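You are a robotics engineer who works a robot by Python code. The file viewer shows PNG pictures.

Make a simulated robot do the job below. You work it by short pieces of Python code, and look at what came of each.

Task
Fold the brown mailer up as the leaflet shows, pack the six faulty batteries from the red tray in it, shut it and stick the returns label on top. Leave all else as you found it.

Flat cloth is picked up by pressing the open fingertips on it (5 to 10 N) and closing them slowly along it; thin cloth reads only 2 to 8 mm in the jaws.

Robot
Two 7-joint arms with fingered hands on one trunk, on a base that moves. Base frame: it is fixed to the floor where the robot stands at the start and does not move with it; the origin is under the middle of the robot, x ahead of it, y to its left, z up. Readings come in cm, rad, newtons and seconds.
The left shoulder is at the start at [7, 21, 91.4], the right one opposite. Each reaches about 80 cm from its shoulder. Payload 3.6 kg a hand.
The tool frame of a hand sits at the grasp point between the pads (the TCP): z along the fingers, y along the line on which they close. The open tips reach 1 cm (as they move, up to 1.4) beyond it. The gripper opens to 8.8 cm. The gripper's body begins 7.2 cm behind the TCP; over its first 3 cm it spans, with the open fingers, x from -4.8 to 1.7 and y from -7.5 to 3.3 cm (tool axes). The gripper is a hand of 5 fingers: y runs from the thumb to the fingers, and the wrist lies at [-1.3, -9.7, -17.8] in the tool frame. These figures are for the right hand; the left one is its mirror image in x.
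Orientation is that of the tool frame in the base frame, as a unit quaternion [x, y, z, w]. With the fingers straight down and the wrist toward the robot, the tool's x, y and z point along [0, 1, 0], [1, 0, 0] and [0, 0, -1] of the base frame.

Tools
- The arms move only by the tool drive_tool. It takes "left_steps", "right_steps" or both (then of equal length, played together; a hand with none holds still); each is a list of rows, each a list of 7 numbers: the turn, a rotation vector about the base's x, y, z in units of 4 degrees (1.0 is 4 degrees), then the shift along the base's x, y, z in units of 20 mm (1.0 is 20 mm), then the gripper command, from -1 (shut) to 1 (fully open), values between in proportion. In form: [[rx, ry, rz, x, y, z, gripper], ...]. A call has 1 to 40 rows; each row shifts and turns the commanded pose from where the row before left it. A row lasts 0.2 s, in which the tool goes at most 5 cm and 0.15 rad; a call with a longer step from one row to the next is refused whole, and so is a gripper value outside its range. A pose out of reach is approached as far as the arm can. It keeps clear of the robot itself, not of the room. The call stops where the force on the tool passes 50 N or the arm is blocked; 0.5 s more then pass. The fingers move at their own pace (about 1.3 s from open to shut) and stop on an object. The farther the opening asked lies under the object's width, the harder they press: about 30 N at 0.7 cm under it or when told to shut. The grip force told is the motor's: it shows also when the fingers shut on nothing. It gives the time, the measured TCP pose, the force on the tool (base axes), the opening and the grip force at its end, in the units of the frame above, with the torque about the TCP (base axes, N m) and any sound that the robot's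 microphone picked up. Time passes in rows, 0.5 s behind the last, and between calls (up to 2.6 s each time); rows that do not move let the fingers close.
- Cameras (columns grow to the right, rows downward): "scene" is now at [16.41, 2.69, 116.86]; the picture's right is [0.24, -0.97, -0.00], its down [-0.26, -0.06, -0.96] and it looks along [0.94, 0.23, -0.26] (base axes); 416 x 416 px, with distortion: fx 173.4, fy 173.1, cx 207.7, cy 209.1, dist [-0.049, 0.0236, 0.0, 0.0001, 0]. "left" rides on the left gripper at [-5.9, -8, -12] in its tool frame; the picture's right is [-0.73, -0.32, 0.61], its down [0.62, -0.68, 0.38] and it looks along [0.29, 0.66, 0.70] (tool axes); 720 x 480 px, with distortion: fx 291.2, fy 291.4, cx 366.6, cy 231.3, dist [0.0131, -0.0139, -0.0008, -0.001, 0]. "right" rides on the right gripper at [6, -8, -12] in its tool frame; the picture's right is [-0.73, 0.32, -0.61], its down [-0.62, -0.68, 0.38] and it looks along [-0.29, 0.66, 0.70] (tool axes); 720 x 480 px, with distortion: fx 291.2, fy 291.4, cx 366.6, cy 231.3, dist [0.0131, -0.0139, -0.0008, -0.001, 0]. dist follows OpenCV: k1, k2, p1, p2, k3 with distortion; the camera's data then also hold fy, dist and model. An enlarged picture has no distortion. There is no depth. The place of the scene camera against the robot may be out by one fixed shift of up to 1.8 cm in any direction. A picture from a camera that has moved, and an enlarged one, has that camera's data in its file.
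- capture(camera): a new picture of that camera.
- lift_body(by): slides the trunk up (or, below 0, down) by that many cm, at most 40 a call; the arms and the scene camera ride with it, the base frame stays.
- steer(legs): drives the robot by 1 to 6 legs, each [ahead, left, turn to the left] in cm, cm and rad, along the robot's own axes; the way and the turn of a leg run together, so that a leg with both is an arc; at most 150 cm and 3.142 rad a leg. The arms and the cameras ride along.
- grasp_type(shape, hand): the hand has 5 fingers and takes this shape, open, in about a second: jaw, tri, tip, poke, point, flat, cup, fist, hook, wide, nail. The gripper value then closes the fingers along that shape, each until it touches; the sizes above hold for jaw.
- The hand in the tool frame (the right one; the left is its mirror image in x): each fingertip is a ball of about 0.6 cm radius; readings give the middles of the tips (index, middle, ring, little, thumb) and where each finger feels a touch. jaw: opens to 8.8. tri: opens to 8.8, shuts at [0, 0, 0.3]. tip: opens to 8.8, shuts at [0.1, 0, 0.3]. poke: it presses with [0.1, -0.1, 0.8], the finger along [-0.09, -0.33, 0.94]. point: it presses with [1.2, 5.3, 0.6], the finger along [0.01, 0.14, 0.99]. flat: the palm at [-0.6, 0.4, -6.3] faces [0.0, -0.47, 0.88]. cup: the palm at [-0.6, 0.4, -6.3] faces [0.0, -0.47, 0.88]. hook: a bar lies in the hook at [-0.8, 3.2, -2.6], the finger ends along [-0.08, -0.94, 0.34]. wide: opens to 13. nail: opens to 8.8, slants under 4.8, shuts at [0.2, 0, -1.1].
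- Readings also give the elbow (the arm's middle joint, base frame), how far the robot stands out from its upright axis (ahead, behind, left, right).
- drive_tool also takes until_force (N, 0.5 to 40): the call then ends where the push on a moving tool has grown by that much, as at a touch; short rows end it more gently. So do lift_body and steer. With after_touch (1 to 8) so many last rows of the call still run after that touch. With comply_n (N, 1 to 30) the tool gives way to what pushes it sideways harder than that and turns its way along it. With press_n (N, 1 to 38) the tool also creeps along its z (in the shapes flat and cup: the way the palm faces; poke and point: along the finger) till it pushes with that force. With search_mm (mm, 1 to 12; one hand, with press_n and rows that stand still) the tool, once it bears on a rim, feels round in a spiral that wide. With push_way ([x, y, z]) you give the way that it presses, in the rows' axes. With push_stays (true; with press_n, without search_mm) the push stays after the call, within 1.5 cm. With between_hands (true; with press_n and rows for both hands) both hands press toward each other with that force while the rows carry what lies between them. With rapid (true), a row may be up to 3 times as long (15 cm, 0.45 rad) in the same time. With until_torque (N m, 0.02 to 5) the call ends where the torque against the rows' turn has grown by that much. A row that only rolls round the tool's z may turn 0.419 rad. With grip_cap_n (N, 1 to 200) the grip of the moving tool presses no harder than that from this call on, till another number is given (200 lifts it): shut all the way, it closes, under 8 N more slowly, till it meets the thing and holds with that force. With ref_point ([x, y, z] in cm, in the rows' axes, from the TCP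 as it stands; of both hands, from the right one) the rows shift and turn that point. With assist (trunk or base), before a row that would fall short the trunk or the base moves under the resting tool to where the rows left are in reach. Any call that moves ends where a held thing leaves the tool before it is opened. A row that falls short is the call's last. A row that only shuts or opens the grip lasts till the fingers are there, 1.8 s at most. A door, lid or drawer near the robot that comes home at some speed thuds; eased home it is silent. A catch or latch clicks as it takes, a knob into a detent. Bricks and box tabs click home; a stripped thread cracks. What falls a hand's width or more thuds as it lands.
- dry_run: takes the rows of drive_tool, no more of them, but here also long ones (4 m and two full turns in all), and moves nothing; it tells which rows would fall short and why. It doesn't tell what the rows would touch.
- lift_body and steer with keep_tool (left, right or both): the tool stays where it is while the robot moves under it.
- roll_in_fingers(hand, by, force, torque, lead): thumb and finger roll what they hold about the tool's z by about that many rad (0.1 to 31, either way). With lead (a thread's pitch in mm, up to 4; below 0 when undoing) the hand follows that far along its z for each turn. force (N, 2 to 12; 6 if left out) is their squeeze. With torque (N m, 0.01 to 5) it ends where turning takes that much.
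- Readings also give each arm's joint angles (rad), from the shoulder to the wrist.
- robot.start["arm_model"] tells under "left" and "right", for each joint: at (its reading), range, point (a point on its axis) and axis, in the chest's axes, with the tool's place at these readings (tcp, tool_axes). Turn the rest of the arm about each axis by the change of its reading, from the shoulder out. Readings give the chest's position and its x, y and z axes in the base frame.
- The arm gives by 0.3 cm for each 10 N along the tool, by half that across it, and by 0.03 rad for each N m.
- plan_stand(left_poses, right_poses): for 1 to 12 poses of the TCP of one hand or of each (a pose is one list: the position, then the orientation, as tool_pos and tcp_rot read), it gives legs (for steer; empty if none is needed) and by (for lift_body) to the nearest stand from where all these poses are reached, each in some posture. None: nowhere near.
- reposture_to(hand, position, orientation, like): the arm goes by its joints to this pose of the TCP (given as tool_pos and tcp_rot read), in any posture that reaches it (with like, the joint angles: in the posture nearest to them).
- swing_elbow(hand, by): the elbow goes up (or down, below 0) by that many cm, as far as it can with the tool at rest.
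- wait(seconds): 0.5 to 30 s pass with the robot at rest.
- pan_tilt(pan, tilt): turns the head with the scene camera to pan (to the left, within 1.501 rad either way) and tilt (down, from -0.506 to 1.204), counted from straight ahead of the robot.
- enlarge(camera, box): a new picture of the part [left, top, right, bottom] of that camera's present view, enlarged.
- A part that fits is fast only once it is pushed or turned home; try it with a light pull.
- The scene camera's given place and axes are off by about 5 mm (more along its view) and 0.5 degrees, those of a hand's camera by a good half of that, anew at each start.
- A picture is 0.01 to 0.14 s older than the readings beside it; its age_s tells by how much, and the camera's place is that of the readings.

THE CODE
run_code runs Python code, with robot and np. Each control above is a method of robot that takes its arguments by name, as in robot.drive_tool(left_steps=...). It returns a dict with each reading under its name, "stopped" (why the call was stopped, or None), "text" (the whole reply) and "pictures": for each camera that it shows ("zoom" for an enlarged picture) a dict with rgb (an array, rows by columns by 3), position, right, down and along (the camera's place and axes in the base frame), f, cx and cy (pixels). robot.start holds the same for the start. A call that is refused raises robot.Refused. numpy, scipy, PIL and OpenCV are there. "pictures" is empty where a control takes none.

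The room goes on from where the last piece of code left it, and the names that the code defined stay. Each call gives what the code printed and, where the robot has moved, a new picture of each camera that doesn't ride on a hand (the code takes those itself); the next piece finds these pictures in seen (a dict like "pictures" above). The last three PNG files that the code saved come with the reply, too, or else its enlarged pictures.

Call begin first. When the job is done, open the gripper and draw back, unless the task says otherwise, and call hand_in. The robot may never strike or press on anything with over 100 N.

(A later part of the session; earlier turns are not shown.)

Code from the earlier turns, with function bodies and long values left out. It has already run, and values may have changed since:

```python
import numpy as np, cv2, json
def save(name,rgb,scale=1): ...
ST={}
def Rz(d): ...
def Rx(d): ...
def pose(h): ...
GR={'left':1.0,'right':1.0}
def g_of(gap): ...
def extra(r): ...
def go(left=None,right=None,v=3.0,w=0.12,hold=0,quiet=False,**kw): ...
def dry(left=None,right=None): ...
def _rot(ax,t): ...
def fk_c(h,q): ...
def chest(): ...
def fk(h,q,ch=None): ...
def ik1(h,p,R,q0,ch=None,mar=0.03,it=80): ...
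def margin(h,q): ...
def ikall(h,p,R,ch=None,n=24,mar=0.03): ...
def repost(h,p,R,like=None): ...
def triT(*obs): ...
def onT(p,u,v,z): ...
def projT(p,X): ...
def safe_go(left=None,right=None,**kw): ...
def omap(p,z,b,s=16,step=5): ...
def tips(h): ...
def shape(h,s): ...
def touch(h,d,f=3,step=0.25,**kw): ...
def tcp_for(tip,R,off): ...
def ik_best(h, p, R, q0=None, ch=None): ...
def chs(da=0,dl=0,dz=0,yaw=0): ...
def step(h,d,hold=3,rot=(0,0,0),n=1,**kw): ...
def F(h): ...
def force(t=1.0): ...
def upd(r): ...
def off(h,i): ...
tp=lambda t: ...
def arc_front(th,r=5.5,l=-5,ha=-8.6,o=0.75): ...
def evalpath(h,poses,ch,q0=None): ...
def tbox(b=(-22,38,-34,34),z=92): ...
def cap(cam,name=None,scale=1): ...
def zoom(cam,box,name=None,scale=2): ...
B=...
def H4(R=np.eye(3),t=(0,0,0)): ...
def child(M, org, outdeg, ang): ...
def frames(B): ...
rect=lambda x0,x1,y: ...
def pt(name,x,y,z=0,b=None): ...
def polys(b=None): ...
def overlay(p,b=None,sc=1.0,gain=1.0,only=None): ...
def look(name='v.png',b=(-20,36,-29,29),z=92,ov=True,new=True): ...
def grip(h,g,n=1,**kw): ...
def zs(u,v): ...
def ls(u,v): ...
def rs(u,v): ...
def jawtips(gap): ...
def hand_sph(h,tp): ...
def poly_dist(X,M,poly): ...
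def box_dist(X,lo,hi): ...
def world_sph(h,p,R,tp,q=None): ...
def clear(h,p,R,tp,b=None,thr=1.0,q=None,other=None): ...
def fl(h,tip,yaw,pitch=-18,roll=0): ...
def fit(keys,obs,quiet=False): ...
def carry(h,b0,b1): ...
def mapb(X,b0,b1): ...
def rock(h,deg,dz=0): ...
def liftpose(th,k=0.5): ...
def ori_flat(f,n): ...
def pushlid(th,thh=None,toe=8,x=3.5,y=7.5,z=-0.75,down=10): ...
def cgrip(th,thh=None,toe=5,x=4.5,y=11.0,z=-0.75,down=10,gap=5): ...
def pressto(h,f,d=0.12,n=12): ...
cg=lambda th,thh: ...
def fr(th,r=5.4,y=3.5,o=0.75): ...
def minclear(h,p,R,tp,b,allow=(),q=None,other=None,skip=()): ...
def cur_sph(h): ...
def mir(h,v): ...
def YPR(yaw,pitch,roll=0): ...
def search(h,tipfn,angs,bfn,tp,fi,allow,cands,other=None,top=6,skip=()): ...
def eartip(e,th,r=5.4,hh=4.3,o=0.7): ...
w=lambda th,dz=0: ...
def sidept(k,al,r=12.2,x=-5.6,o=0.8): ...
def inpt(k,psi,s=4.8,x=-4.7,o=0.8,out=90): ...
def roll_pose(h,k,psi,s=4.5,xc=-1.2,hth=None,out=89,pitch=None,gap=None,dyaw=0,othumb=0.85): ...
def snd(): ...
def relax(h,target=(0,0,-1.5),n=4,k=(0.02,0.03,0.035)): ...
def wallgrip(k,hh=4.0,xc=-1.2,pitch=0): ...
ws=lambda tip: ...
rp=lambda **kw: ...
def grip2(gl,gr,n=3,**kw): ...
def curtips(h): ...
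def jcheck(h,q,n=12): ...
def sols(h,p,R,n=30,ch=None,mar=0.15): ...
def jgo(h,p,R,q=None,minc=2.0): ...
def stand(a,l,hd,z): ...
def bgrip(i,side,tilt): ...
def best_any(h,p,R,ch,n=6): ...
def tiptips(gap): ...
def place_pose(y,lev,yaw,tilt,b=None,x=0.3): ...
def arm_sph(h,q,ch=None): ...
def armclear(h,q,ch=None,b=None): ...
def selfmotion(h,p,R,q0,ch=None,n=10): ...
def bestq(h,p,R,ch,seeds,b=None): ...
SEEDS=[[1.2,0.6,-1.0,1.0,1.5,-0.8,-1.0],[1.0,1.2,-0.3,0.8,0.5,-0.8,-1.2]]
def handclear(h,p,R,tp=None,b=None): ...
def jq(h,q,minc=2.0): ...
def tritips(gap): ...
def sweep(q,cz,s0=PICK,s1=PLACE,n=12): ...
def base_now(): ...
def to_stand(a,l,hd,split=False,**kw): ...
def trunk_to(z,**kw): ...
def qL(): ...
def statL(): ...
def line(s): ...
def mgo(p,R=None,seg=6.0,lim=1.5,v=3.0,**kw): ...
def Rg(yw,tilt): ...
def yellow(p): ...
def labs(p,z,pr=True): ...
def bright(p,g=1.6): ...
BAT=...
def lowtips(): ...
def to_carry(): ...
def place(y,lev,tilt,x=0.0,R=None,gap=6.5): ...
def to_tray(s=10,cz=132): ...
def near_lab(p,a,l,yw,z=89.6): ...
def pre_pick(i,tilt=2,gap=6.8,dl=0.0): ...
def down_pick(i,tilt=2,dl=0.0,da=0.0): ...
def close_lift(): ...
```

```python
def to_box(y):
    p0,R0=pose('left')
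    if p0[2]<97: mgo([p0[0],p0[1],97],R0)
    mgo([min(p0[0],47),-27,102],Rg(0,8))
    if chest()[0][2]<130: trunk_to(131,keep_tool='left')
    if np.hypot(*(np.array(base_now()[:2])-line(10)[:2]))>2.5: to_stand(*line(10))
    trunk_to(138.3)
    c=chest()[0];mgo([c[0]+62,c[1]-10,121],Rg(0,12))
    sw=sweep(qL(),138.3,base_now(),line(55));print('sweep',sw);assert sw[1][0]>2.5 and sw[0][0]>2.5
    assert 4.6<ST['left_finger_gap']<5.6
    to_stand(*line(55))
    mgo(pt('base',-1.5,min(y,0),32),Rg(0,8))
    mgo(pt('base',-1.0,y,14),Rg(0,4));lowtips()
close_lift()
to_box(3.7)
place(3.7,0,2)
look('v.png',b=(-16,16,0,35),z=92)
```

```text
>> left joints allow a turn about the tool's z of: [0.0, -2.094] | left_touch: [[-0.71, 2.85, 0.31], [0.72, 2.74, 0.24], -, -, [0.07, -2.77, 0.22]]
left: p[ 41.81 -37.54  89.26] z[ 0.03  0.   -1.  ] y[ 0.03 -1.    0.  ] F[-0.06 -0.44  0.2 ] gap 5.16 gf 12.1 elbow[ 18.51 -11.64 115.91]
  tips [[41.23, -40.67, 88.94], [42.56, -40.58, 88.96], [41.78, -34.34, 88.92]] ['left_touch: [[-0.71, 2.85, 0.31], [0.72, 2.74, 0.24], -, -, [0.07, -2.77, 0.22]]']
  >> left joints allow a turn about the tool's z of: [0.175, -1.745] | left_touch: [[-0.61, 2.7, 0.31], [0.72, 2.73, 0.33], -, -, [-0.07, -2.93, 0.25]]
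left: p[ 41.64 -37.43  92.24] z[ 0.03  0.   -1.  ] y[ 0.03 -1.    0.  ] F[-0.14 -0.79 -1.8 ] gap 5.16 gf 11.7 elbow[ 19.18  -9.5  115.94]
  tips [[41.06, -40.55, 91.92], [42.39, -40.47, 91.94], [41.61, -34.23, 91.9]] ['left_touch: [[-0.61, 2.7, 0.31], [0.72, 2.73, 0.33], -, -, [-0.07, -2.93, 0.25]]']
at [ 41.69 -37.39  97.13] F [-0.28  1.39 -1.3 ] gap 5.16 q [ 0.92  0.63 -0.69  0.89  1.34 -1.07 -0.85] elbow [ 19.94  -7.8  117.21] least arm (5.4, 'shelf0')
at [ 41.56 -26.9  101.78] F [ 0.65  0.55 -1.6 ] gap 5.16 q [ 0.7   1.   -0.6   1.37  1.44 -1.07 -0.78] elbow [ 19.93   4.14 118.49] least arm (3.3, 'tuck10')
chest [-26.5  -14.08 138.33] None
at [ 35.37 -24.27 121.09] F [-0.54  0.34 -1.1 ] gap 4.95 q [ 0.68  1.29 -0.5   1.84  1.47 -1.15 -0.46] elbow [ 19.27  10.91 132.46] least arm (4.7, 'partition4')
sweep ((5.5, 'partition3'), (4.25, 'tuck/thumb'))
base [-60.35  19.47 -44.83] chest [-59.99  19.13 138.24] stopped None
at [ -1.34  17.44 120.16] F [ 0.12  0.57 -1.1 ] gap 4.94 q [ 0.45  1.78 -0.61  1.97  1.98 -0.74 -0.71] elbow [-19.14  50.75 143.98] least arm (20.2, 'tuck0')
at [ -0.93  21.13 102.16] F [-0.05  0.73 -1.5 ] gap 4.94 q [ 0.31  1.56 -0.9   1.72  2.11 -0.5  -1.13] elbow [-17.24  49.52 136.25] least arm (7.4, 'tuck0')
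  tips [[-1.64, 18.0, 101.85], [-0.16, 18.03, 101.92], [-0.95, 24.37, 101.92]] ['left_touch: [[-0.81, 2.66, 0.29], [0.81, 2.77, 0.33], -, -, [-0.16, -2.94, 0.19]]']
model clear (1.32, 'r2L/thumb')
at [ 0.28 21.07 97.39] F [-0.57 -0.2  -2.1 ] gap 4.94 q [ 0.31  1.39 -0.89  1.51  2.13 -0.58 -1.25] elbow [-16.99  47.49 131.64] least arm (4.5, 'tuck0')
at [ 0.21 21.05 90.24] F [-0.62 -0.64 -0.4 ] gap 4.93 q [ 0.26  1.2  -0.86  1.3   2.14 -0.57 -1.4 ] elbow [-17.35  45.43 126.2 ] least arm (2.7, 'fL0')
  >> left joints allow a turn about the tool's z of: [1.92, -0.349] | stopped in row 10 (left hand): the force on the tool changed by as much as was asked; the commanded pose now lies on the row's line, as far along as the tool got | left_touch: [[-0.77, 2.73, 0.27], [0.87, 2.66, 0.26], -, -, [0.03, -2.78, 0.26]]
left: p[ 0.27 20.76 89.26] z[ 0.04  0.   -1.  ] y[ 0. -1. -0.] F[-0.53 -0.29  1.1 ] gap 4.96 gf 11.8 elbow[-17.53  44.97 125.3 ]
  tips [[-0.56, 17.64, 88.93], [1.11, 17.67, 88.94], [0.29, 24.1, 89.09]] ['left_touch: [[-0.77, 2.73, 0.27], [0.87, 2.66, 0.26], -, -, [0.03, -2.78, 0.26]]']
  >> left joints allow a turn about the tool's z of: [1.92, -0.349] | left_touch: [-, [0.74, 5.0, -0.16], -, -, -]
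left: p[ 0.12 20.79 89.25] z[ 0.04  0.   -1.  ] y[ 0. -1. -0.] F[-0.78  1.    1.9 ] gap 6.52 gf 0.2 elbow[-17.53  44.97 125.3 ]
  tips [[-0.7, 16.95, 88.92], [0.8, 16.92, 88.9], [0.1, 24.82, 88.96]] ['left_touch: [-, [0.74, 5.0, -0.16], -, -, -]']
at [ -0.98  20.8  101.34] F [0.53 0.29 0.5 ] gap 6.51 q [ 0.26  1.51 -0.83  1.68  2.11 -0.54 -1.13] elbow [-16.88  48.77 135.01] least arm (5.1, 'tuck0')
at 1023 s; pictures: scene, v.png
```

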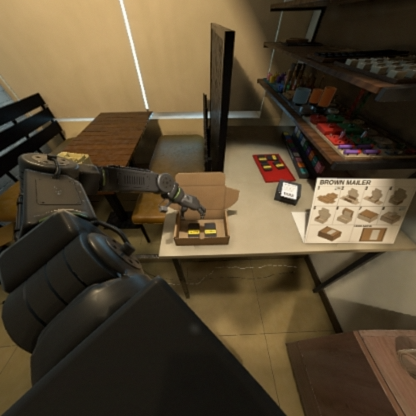

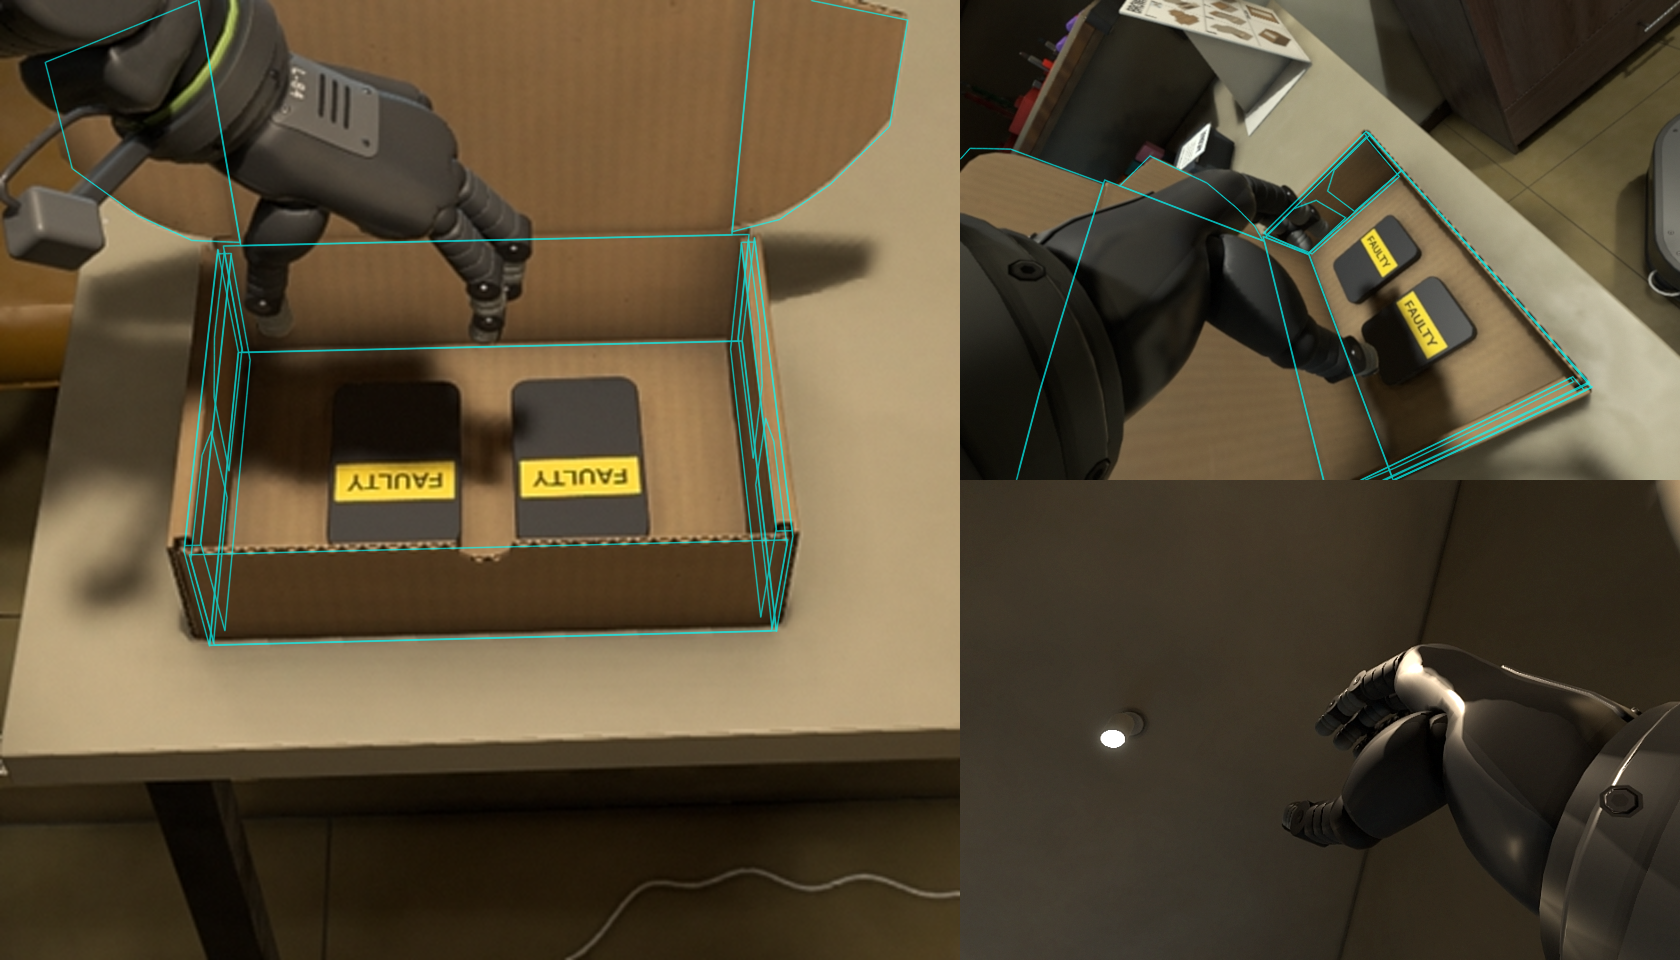

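```python
BAT[3]=(51.05,-28.0,5.4);BAT[4]=(52.85,-37.15,13.5);BAT[5]=(60.75,-27.45,0.5);BAT[6]=(61.7,-35.7,-93)
for st in[(*line(3),126),(*line(0),126),(*line(0),122),(-20.5,-18,-50,123),(-20.5,-19,-55,123)]:
    print(np.round(st,1))
    for i,tl in[(3,2),(3,8),(4,8),(4,14),(5,10),(5,16),(5,22)]:
        a,l,yw=BAT[i];r=bestq('left',np.array([a,l,89.3]),Rg(yw,tl),stand(*st),SEEDS[:1]);print('   ',i,tl,r)
    for pt_ in(0,-5): print('    6',pt_,bestq('left',np.array([61.7,-35.7,89.3]),YPR(-3,pt_),stand(*st),SEEDS))
```

```text
[-23.1 -17.4 -45.  126. ]
    3 2 (5.4, 0.54, (6.8, 'partition6'), array([ 1.18,  0.87, -1.58,  0.65,  2.32, -0.86, -1.29]))
    3 8 (5.5, 0.55, (5.6, 'partition6'), array([ 0.9 ,  0.9 , -0.96,  0.86,  1.74, -0.86, -1.11]))
    4 8 (3.4, 0.34, (7.8, 'shelf0'), array([ 1.11,  0.54, -0.98,  0.37,  1.61, -0.82, -1.07]))
    4 14 (6.2, 0.62, (7.6, 'shelf0'), array([ 1.04,  0.65, -1.06,  0.65,  1.48, -0.71, -0.86]))
    5 10 (-9, None, None, None)
    5 16 (-9, None, None, None)
    5 22 (-9, None, None, None)
    6 0 (-9, None, None, None)
    6 -5 (-9, None, None, None)
[-21.  -19.5 -45.  126. ]
    3 2 (4.4, 0.48, (4.4, 'partition6'), array([ 0.85,  0.97, -0.95,  0.92,  1.82, -0.93, -1.09]))
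    3 8 (4.4, 0.49, (4.4, 'partition6'), array([ 0.66,  0.95, -0.65,  1.07,  1.55, -0.92, -1.01]))
    4 8 (7.7, 0.77, (7.8, 'shelf0'), array([ 1.24,  0.8 , -1.67,  0.81,  2.04, -0.58, -0.86]))
    4 14 (7.6, 0.79, (7.6, 'shelf0'), array([ 1.04,  0.83, -1.25,  0.94,  1.5 , -0.63, -0.64]))
    5 10 (-9, None, None, None)
    5 16 (-9, None, None, None)
    5 22 (-9, None, None, None)
    6 0 (-9, None, None, None)
    6 -5 (-9, None, None, None)
[-21.  -19.5 -45.  122. ]
    3 2 (3.7, 0.39, (3.7, 'partition6'), array([ 0.82,  1.  , -0.79,  1.03,  1.69, -1.03, -0.98]))
    3 8 (3.7, 0.37, (4.2, 'partition6'), array([ 0.63,  0.96, -0.49,  1.16,  1.44, -1.04, -0.93]))
    4 8 (7.5, 0.79, (7.5, 'partition8'), array([ 1.33,  0.87, -1.7 ,  0.93,  1.95, -0.62, -0.74]))
    4 14 (6.6, 0.66, (6.8, 'partition8'), array([ 1.01,  0.87, -1.09,  1.05,  1.36, -0.76, -0.57]))
    5 10 (-9, None, None, None)
    5 16 (-9, None, None, None)
    5 22 (4.9, 0.49, (7.9, 'partition8'), array([ 1.04,  0.82, -0.9 ,  0.52,  1.75, -0.89, -1.55]))
    6 0 (-9, None, None, None)
    6 -5 (4.3, 0.43, (5.2, 'shelf0'), array([ 1.05,  0.38, -0.17,  0.47, -0.06, -0.89,  0.62]))
[-20.5 -18.  -50.  123. ]
    3 2 (3.2, 0.35, (3.2, 'partition6'), array([ 0.55,  1.02, -0.44,  1.11,  1.57, -1.07, -0.94]))
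    3 8 (3.3, 0.4, (3.3, 'partition6'), array([ 0.43,  1.01, -0.31,  1.23,  1.43, -1.02, -0.89]))
    4 8 (6.5, 0.72, (6.5, 'partition8'), array([ 1.38,  0.98, -1.85,  1.01,  2.03, -0.53, -0.71]))
    4 14 (5.8, 0.58, (6.4, 'partition8'), array([ 0.78,  0.9 , -0.74,  1.12,  1.19, -0.83, -0.55]))
    5 10 (-9, None, None, None)
    5 16 (3.4, 0.34, (9.1, 'partition8'), array([ 1.05,  0.84, -0.88,  0.37,  1.82, -0.98, -1.59]))
    5 22 (5.6, 0.56, (5.7, 'partition8'), array([ 0.86,  0.94, -0.72,  0.69,  1.68, -0.86, -1.46]))
    6 0 (4.0, 0.4, (4.3, 'shelf0'), array([ 1.04,  0.46, -0.12,  0.43, -0.  , -0.94,  0.58]))
    6 -5 (5.2, 0.54, (5.2, 'shelf0'), array([ 0.98,  0.23,  0.65,  0.64, -0.64, -0.87,  0.34]))
[-20.5 -19.  -55.  123. ]
    3 2 (3.4, 0.34, (3.6, 'partition6'), array([ 0.25,  1.1 , -0.14,  1.18,  1.58, -1.07, -0.95]))
    3 8 (3.5, 0.41, (3.5, 'partition6'), array([ 0.14,  1.09, -0.04,  1.29,  1.48, -1.  , -0.91]))
    4 8 (6.2, 0.73, (6.2, 'partition8'), array([ 1.36,  1.16, -1.84,  1.13,  2.  , -0.5 , -0.69]))
    4 14 (5.9, 0.59, (6.1, 'partition8'), array([ 0.56,  1.04, -0.54,  1.23,  1.21, -0.82, -0.53]))
    5 10 (-9, None, None, None)
    5 16 (5.5, 0.55, (7.0, 'partition8'), array([ 1.06,  1.1 , -1.35,  0.59,  2.31, -0.85, -1.59]))
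    5 22 (5.3, 0.58, (5.3, 'partition8'), array([ 0.64,  1.09, -0.57,  0.8 ,  1.74, -0.84, -1.44]))
    6 0 (4.3, 0.44, (4.3, 'shelf0'), array([ 0.97,  0.83, -0.85,  0.72,  0.64, -0.97,  0.87]))
    6 -5 (5.2, 0.55, (5.2, 'shelf0'), array([ 1.09,  0.93, -1.3 ,  0.85,  0.75, -0.87,  1.14]))
at 1023 s; pictures: none, as the robot has not moved
```

```python
to_tray(3,127)
pp=pre_pick(3,tilt=5)
zl=down_pick(3,tilt=5)
pl=cap('left','b.png')
assert zl<89.25
close_lift()
to_box(-4.1)
place(-4.1,1,5,gap=6.2)
look('v.png',b=(-16,16,0,35),z=92)
```

```text
at [ -1.56  16.59 121.25] F [-0.75 -0.27  0.8 ] gap 6.51 q [ 0.41  1.78 -0.54  2.    1.93 -0.75 -0.64] elbow [-19.09  50.61 144.  ] least arm (9.0, 'tuck0')
at [  1.85   9.3  120.81] F [-0.28 -0.42  0.8 ] gap 6.51 q [ 0.61  1.26 -0.42  1.83  1.47 -1.18 -0.48] elbow [-14.56  44.06 131.47] least arm (19.7, 'tuck2')
sweep ((6.1, 'partition3'), (4.11, 'tuck/thumb'))
base [-28.24 -12.72 -45.06] chest [-27.95 -12.57 138.3 ] stopped None
at [ 41.11 -26.13 110.23] F [-0.95 -0.02  0.9 ] gap 6.51 q [ 0.7   0.96 -0.53  1.34  1.37 -1.11 -0.81] elbow [ 18.61   4.51 125.94] least arm (5.5, 'partition4')
at [ 43.99 -27.29 103.89] F [0.5  0.07 0.1 ] gap 6.51 q [ 0.75  0.8  -0.56  1.02  1.36 -1.04 -1.02] elbow [ 18.49   0.03 123.78] least arm (6.0, 'partition4')
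base [-23.2  -17.21 -44.6 ] chest [-22.97 -17.17 138.38] stopped None
chest [-22.8  -17.22 127.1 ] None
  q [ 0.9   0.9  -0.54  1.2   1.35 -1.24 -0.84] margin 0.17 elbow [ 25.28  -3.13 116.33] arm (5.5, 'partition6') hand (3.63, 'shelf/palm')
at [ 50.03 -27.89  99.  ] F [-0.71  0.81  0.4 ] gap 6.51 q [ 0.79  0.92 -0.5   1.1   1.41 -1.19 -0.88] elbow [ 24.78  -1.75 114.95] least arm (4.5, 'partition6')
at [ 51.06 -28.07  93.49] F [ 0.59 -1.06 -0.3 ] gap 6.76 q [ 0.78  0.82 -0.5   0.91  1.41 -1.11 -1.04] elbow [ 23.95  -4.05 113.34] least arm (6.1, 'partition6')
  label [ 50.04 -27.98   5.2    1.99   5.67] expected [ 50.11 -28.19]
at [ 51.04 -28.18  90.89] F [-0.67  0.4  -0.1 ] gap 6.76 q [ 0.77  0.79 -0.5   0.84  1.41 -1.07 -1.1 ] elbow [ 23.87  -4.87 112.62] least arm (6.8, 'partition5')
  >> left joints allow a turn about the tool's z of: [0.175, -1.92] | stopped in row 15 (left hand): the force on the tool changed by as much as was asked; the commanded pose now lies on the row's line, as far along as the tool got | left_touch: [[-1.1, 4.45, 0.87], -, -, -, -]
left: p[ 50.98 -27.94  89.41] z[ 0.09  0.01 -1.  ] y[ 0.09 -1.    0.  ] F[ 0.26 -0.44  0.4 ] gap 6.76 gf 0.1 elbow[ 23.75  -5.44 112.1 ]
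  tips [[50.71, -32.01, 89.1], [52.12, -31.82, 89.23], [50.6, -23.85, 89.06]] ['left_touch: [[-1.1, 4.45, 0.87], -, -, -, -]']
  >> left joints allow a turn about the tool's z of: [0.175, -1.92] | left_touch: [[-0.81, 2.8, 0.39], [0.75, 2.79, 0.31], -, -, [-0.12, -2.8, 0.31]]
left: p[ 51.05 -27.91  89.49] z[ 0.09  0.01 -1.  ] y[ 0.09 -1.    0.  ] F[ 0.01 -0.32  0.1 ] gap 5.18 gf 11.7 elbow[ 23.55  -5.23 112.58]
  tips [[50.66, -31.05, 89.16], [52.07, -30.93, 89.22], [50.75, -24.8, 89.14]] ['left_touch: [[-0.81, 2.8, 0.39], [0.75, 2.79, 0.31], -, -, [-0.12, -2.8, 0.31]]']
  >> left joints allow a turn about the tool's z of: [0.349, -1.745] | left_touch: [[-0.75, 2.71, 0.3], [0.74, 2.79, 0.32], -, -, [0.1, -2.77, 0.31]]
left: p[ 51.02 -27.91  92.45] z[ 0.09  0.01 -1.  ] y[ 0.09 -1.    0.  ] F[ 0.42 -0.28 -1.  ] gap 5.18 gf 11.5 elbow[ 23.99  -4.31 113.24]
  tips [[50.63, -31.05, 92.12], [52.04, -30.93, 92.18], [50.72, -24.8, 92.1]] ['left_touch: [[-0.75, 2.71, 0.3], [0.74, 2.79, 0.32], -, -, [0.1, -2.77, 0.31]]']
at [ 51.03 -27.9   96.95] F [-0.19 -0.07 -0.4 ] gap 5.18 q [ 0.8   0.87 -0.48  1.    1.39 -1.18 -0.96] elbow [ 24.42  -3.11 114.41] least arm (5.3, 'partition6')
at [ 46.88 -27.04 101.89] F [ 0.3   0.95 -1.5 ] gap 5.18 q [ 0.66  1.02 -0.41  1.37  1.44 -1.21 -0.83] elbow [ 23.51   2.08 115.4 ] least arm (2.9, 'partition5')
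chest [-22.81 -17.34 130.76] None
base [-28.1  -12.35 -45.18] chest [-27.62 -12.52 130.82] stopped None
chest [-27.83 -12.46 138.23] None
at [ 34.23 -22.52 121.13] F [-0.26  0.12 -1.2 ] gap 5.22 q [ 0.56  1.25 -0.34  1.84  1.45 -1.2  -0.47] elbow [ 18.03  12.08 130.74] least arm (3.9, 'partition3')
sweep ((6.2, 'partition3'), (4.31, 'tuck/thumb'))
base [-59.69  19.21 -44.72] chest [-59.01  18.9  138.29] stopped None
at [ -1.57  13.43 120.4 ] F [ 0.94  0.65 -0.6 ] gap 5.12 q [ 0.21  1.65 -0.27  2.01  1.77 -0.84 -0.48] elbow [-16.58  49.34 140.16] least arm (20.6, 'tuck0')
at [ -0.96  13.04 102.27] F [ 0.33 -0.94 -1.  ] gap 5.12 q [ 0.13  1.24 -0.43  1.75  1.52 -0.77 -0.67] elbow [-16.79  46.6  127.39] least arm (6.5, 'tuck0')
  tips [[-1.66, 10.01, 101.93], [-0.08, 9.91, 101.91], [-0.94, 16.34, 101.91]] ['left_touch: [[-0.67, 2.75, 0.22], [0.72, 2.73, 0.38], -, -, [0.02, -2.91, 0.3]]']
model clear (1.27, 'r2R/f1')
at [-0.02 13.17 98.6 ] F [-0.12 -0.26 -1.1 ] gap 5.12 q [ 0.15  1.15 -0.46  1.62  1.51 -0.76 -0.79] elbow [-17.14  45.1  124.96] least arm (4.9, 'tuck0')
at [-0.01 13.09 91.56] F [-0.04  0.41 -0.4 ] gap 5.12 q [ 0.15  0.99 -0.5   1.42  1.5  -0.71 -0.97] elbow [-18.56  43.03 120.97] least arm (4.6, 'lid0')
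  >> left joints allow a turn about the tool's z of: [2.269, -2.443] | stopped in row 11 (left hand): the force on the tool changed by as much as was asked; the commanded pose now lies on the row's line, as far along as the tool got | left_touch: [[-0.74, 2.69, 0.28], [0.8, 2.73, 0.34], -, -, [-0.05, -2.86, 0.36]]
left: p[ 0.23 13.16 90.56] z[ 0.09  0.   -1.  ] y[-0. -1. -0.] F[-0.46 -0.8  -0.9 ] gap 5.15 gf 12.0 elbow[-18.75  42.55 120.53]
  tips [[-0.48, 10.13, 90.21], [1.06, 10.1, 90.42], [0.27, 16.46, 90.2]] ['left_touch: [[-0.74, 2.69, 0.28], [0.8, 2.73, 0.34], -, -, [-0.05, -2.86, 0.36]]']
  >> left joints allow a turn about the tool's z of: [2.269, -2.443]
left: p[ 0.03 13.22 90.59] z[ 0.09  0.   -1.  ] y[-0. -1. -0.] F[-0.69 -0.46 -0.5 ] gap 6.35 gf 0.1 elbow[-18.75  42.55 120.53]
  tips [[-0.81, 9.53, 90.25], [0.77, 9.59, 90.29], [0.08, 17.01, 90.29]] []
at [ -1.05  13.04 102.6 ] F [ 0.57 -0.12  0.3 ] gap 6.35 q [ 0.11  1.24 -0.41  1.76  1.5  -0.77 -0.67] elbow [-16.68  46.78 127.75] least arm (5.3, 'tuck0')
at 1087 s; pictures: scene, b.png, v.png
```

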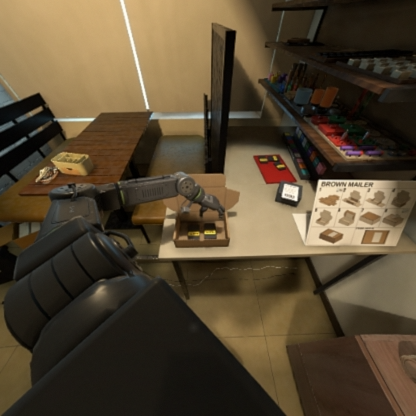

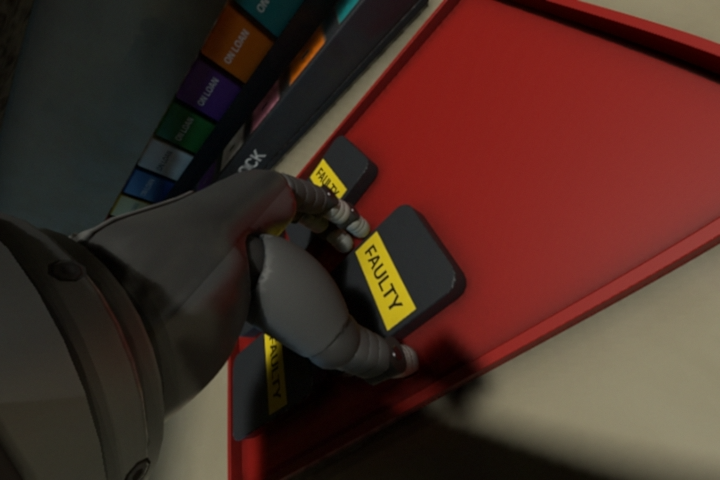

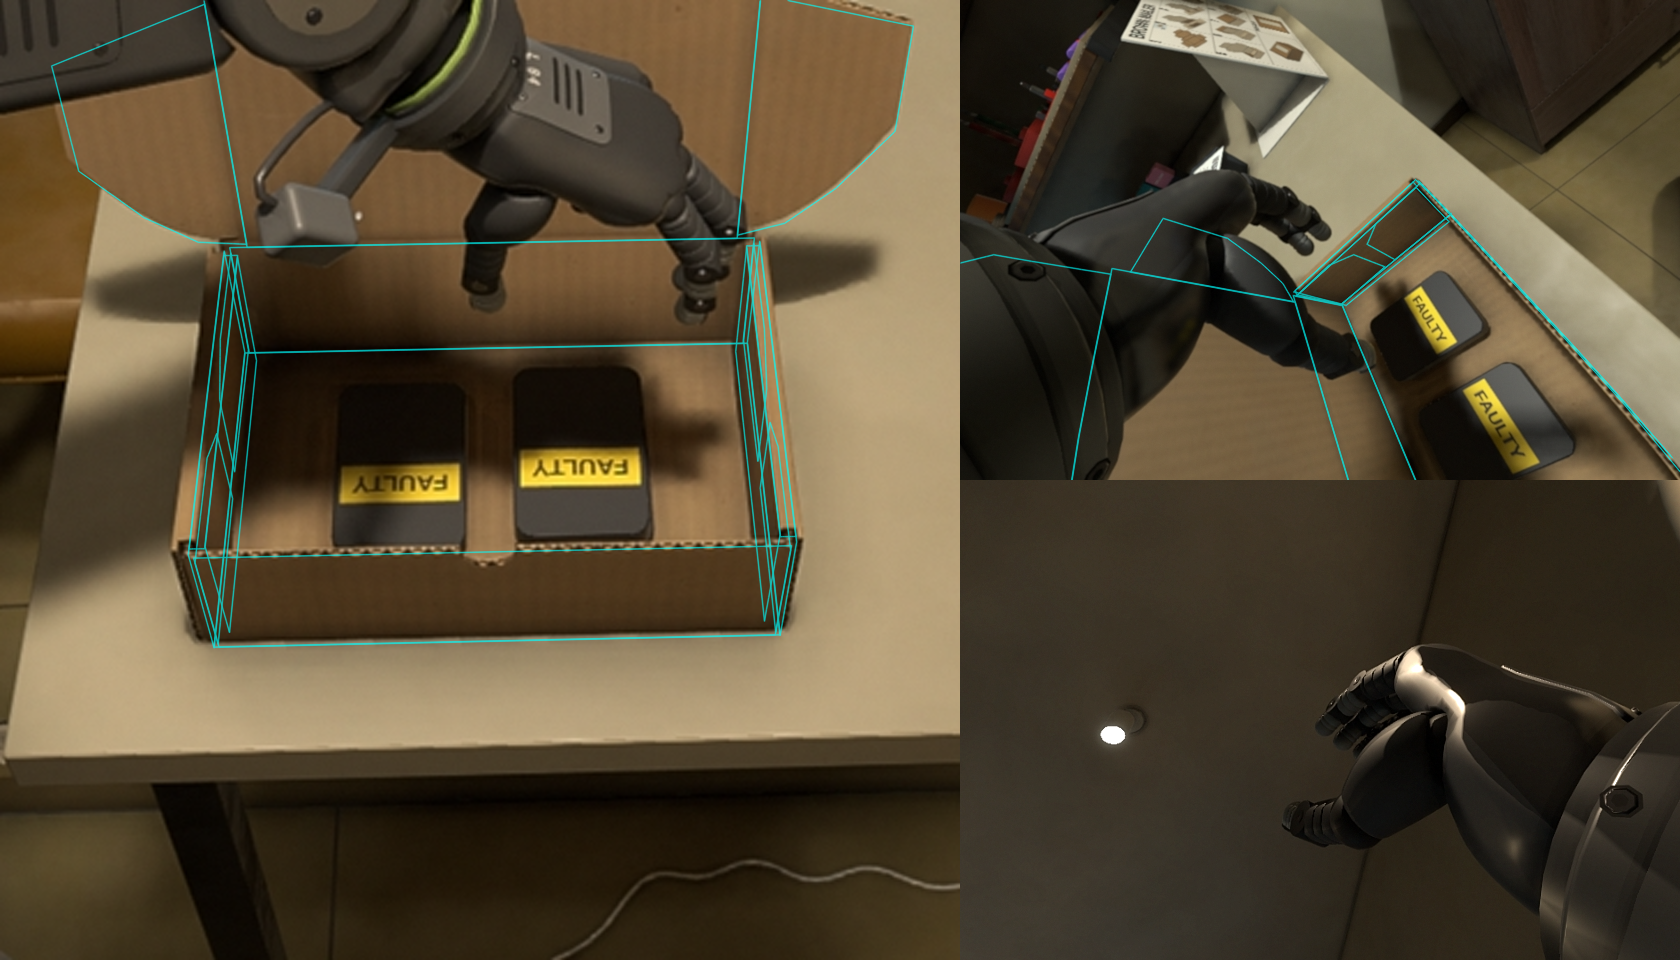

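```python
def to_tray(st,cz):
    p0,R0=pose('left')
    mgo([-1.5,p0[1]*0.5+6,121],Rg(0,10))
    c=chest()[0];mgo([c[0]+62,c[1]-10,121],Rg(0,12))
    sw=sweep(qL(),c[2],base_now(),line(10));print('sweep',sw);assert sw[1][0]>2.5 and sw[0][0]>2.5
    to_stand(*line(10))
    mgo([41,-26,110],Rg(0,10));mgo([44,-25,100],Rg(0,12))
    if qL()[2]>-0.75:
        upd(robot.swing_elbow(hand='left',by=2.5));statL()
    to_stand(*st);statL()
    trunk_to(cz,keep_tool='left');statL()
def to_box(y):
    p0,R0=pose('left')
    if p0[2]<97: mgo([p0[0],p0[1],97],R0)
    mgo([51,-32,99],Rg(0,10))
    trunk_to(132,keep_tool='left')
    a0,l0,h0=base_now()
    if abs(h0+45)>3: to_stand(a0-1.5,l0+1.5,h0);to_stand(a0-1.5,l0+1.5,-45)
    to_stand(*line(10));statL()
    trunk_to(138.3)
    c=chest()[0];mgo([c[0]+62,c[1]-10,121],Rg(0,12))
    sw=sweep(qL(),138.3,base_now(),line(55));print('sweep',sw);assert sw[1][0]>2.5 and sw[0][0]>2.5
    assert 4.6<ST['left_finger_gap']<5.6
    to_stand(*line(55))
    mgo(pt('base',-1.5,min(y,0),32),Rg(0,8))
    mgo(pt('base',-1.0,y,14),Rg(0,4));lowtips()
to_tray(line(0.5),126)
a,l,yw=BAT[4];GR['left']=g_of(6.6)
mgo([a,l+0.15,97],Rg(yw,6));mgo([a,l+0.15,93],Rg(yw,6))
pl=cap('left','b.png',2);near_lab(pl,a,l,yw)
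upd(robot.pan_tilt(pan=0.1,tilt=1.1));pa=cap('scene','a.png',2)
save('m.png',omap(bright(pl),89.4,(44,68,-46,-22),s=30,step=2));lowtips()
```

```text
at [ -1.4   12.63 121.14] F [-0.83  0.24  0.7 ] gap 6.35 q [ 0.24  1.56 -0.2   2.02  1.67 -0.95 -0.44] elbow [-16.2   48.79 137.73] least arm (9.7, 'tuck0')
at [  2.91   8.68 120.97] F [-0.44  0.06  0.2 ] gap 6.36 q [ 0.61  1.22 -0.38  1.82  1.44 -1.23 -0.48] elbow [-13.06  43.19 130.57] least arm (18.8, 'tuck2')
sweep ((6.3, 'partition3'), (4.24, 'tuck/thumb'))
base [-28.09 -11.81 -44.83] chest [-27.44 -12.65 138.18] stopped None
at [ 40.68 -25.74 110.03] F [ 0.09  0.03 -0.4 ] gap 6.36 q [ 0.67  0.95 -0.49  1.38  1.33 -1.12 -0.77] elbow [ 18.54   5.25 125.01] least arm (5.4, 'partition3')
at [ 43.93 -24.89  99.82] F [ 0.26 -0.44  0.  ] gap 6.36 q [ 0.65  0.79 -0.5   1.01  1.36 -0.96 -1.12] elbow [ 17.42   1.49 121.87] least arm (5.8, 'tuck9')
  q [ 0.74  0.88 -0.76  1.01  1.54 -0.85 -1.1 ] margin 0.56 elbow [ 18.73   2.24 124.  ] arm (5.3, 'partition4') hand (9, '')
base [-21.37 -19.55 -45.  ] chest [-21.02 -19.58 138.13] stopped None
  q [ 0.74  0.88 -0.76  1.02  1.54 -0.85 -1.1 ] margin 0.56 elbow [ 25.82  -5.08 123.65] arm (6.5, 'partition8') hand (6.04, 'shelf/palm')
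chest [-20.89 -19.65 126.2 ] None
  q [ 0.88  1.02 -0.75  1.25  1.51 -1.04 -0.87] margin 0.37 elbow [ 27.03  -2.67 116.86] arm (3.7, 'partition8') hand (5.91, 'shelf/palm')
at [ 52.71 -36.88  96.97] F [ 0.54 -0.34 -0.6 ] gap 6.76 q [ 0.97  0.83 -0.8   1.    1.37 -1.   -0.66] elbow [ 27.66  -8.21 115.39] least arm (5.3, 'shelf0')
at [ 52.83 -37.06  92.98] F [ 0.12  0.26 -0.4 ] gap 6.76 q [ 0.93  0.78 -0.79  0.91  1.37 -0.94 -0.73] elbow [ 27.    -9.33 114.09] least arm (6.1, 'shelf0')
  label [ 52.08 -37.44   4.82   2.    13.95] expected [ 51.95 -37.47]
  tips [[52.98, -40.92, 92.64], [54.58, -40.6, 92.72], [51.92, -33.15, 92.68]] []
at 1109 s; pictures: scene, b.png, a.png, m.png
```

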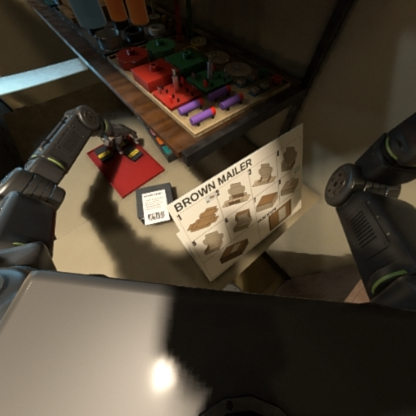

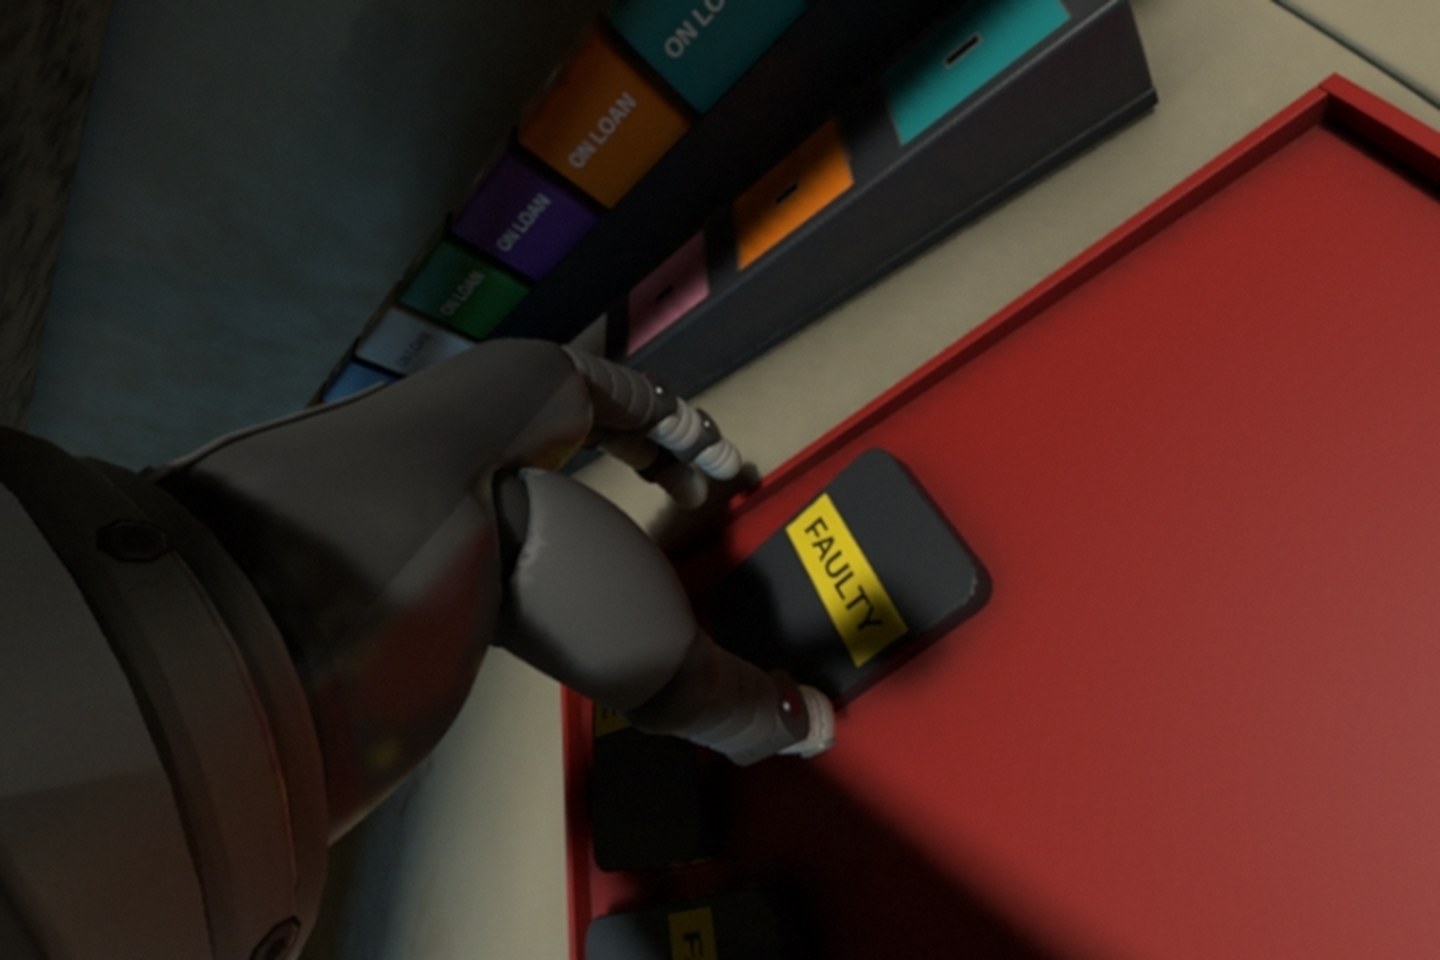

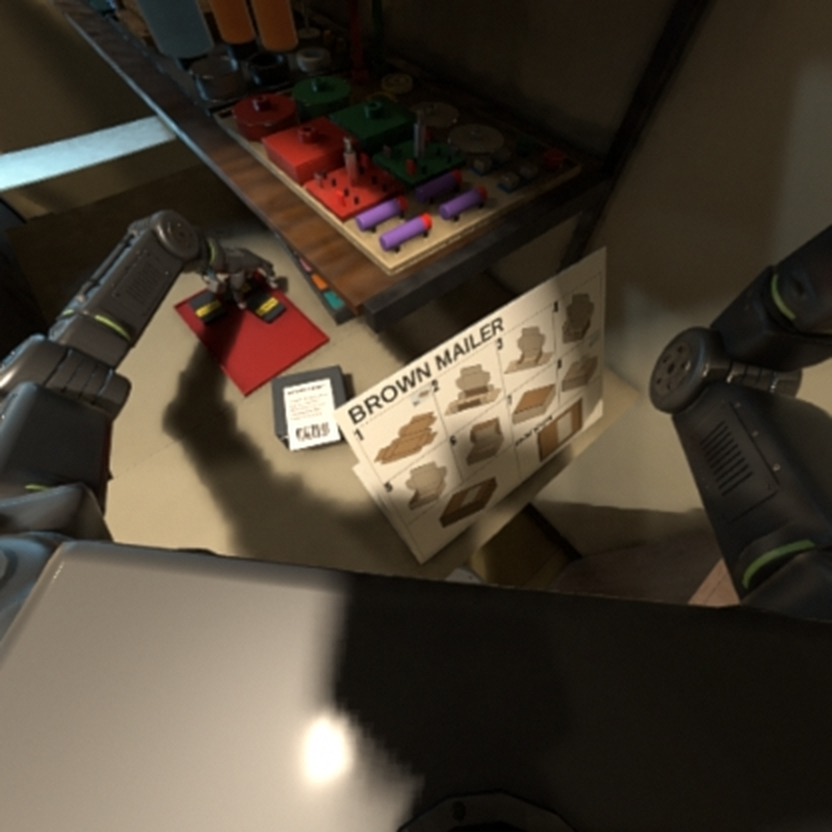

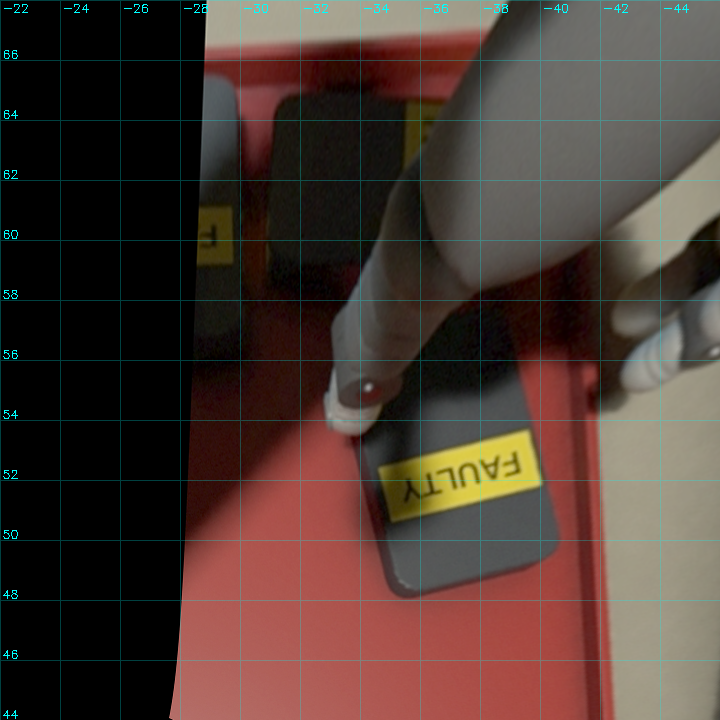

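```python
upd(robot.pan_tilt(pan=0.75,tilt=0.85))
BAT[4]=(53.0,-36.85,13.7)
grip('left',g_of(6.35))
zl=down_pick(4,tilt=6)
pl=cap('left','b.png',2)
```

```text
>> left joints allow a turn about the tool's z of: [0.349, -1.571]
left: p[ 52.84 -37.05  92.98] z[ 0.1   0.03 -0.99] y[ 0.24 -0.97 -0.  ] F[-0.63 -0.01 -0.3 ] gap 6.59 gf 0.0 elbow[ 27.    -9.33 114.09]
at [ 52.97 -36.78  90.6 ] F [-0.42  0.59 -0.1 ] gap 6.65 q [ 0.91  0.75 -0.78  0.84  1.4  -0.9  -0.8 ] elbow [ 26.37  -9.97 113.42] least arm (7.4, 'shelf0')
  >> left joints allow a turn about the tool's z of: [0.175, -2.094] | stopped in row 13 (left hand): the force on the tool changed by as much as was asked; the commanded pose now lies on the row's line, as far along as the tool got | left_touch: [[-1.07, 4.11, 0.83], -, -, -, -]
left: p[ 52.96 -36.93  89.44] z[ 0.1   0.02 -0.99] y[ 0.24 -0.97  0.  ] F[0.63 0.33 1.  ] gap 6.65 gf 0.0 elbow[ 26.16 -11.12 112.83]
  tips [[53.11, -40.79, 89.02], [54.68, -40.31, 89.07], [52.09, -33.1, 89.2]] ['left_touch: [[-1.07, 4.11, 0.83], -, -, -, -]']
at 1115 s; pictures: scene, b.png
```

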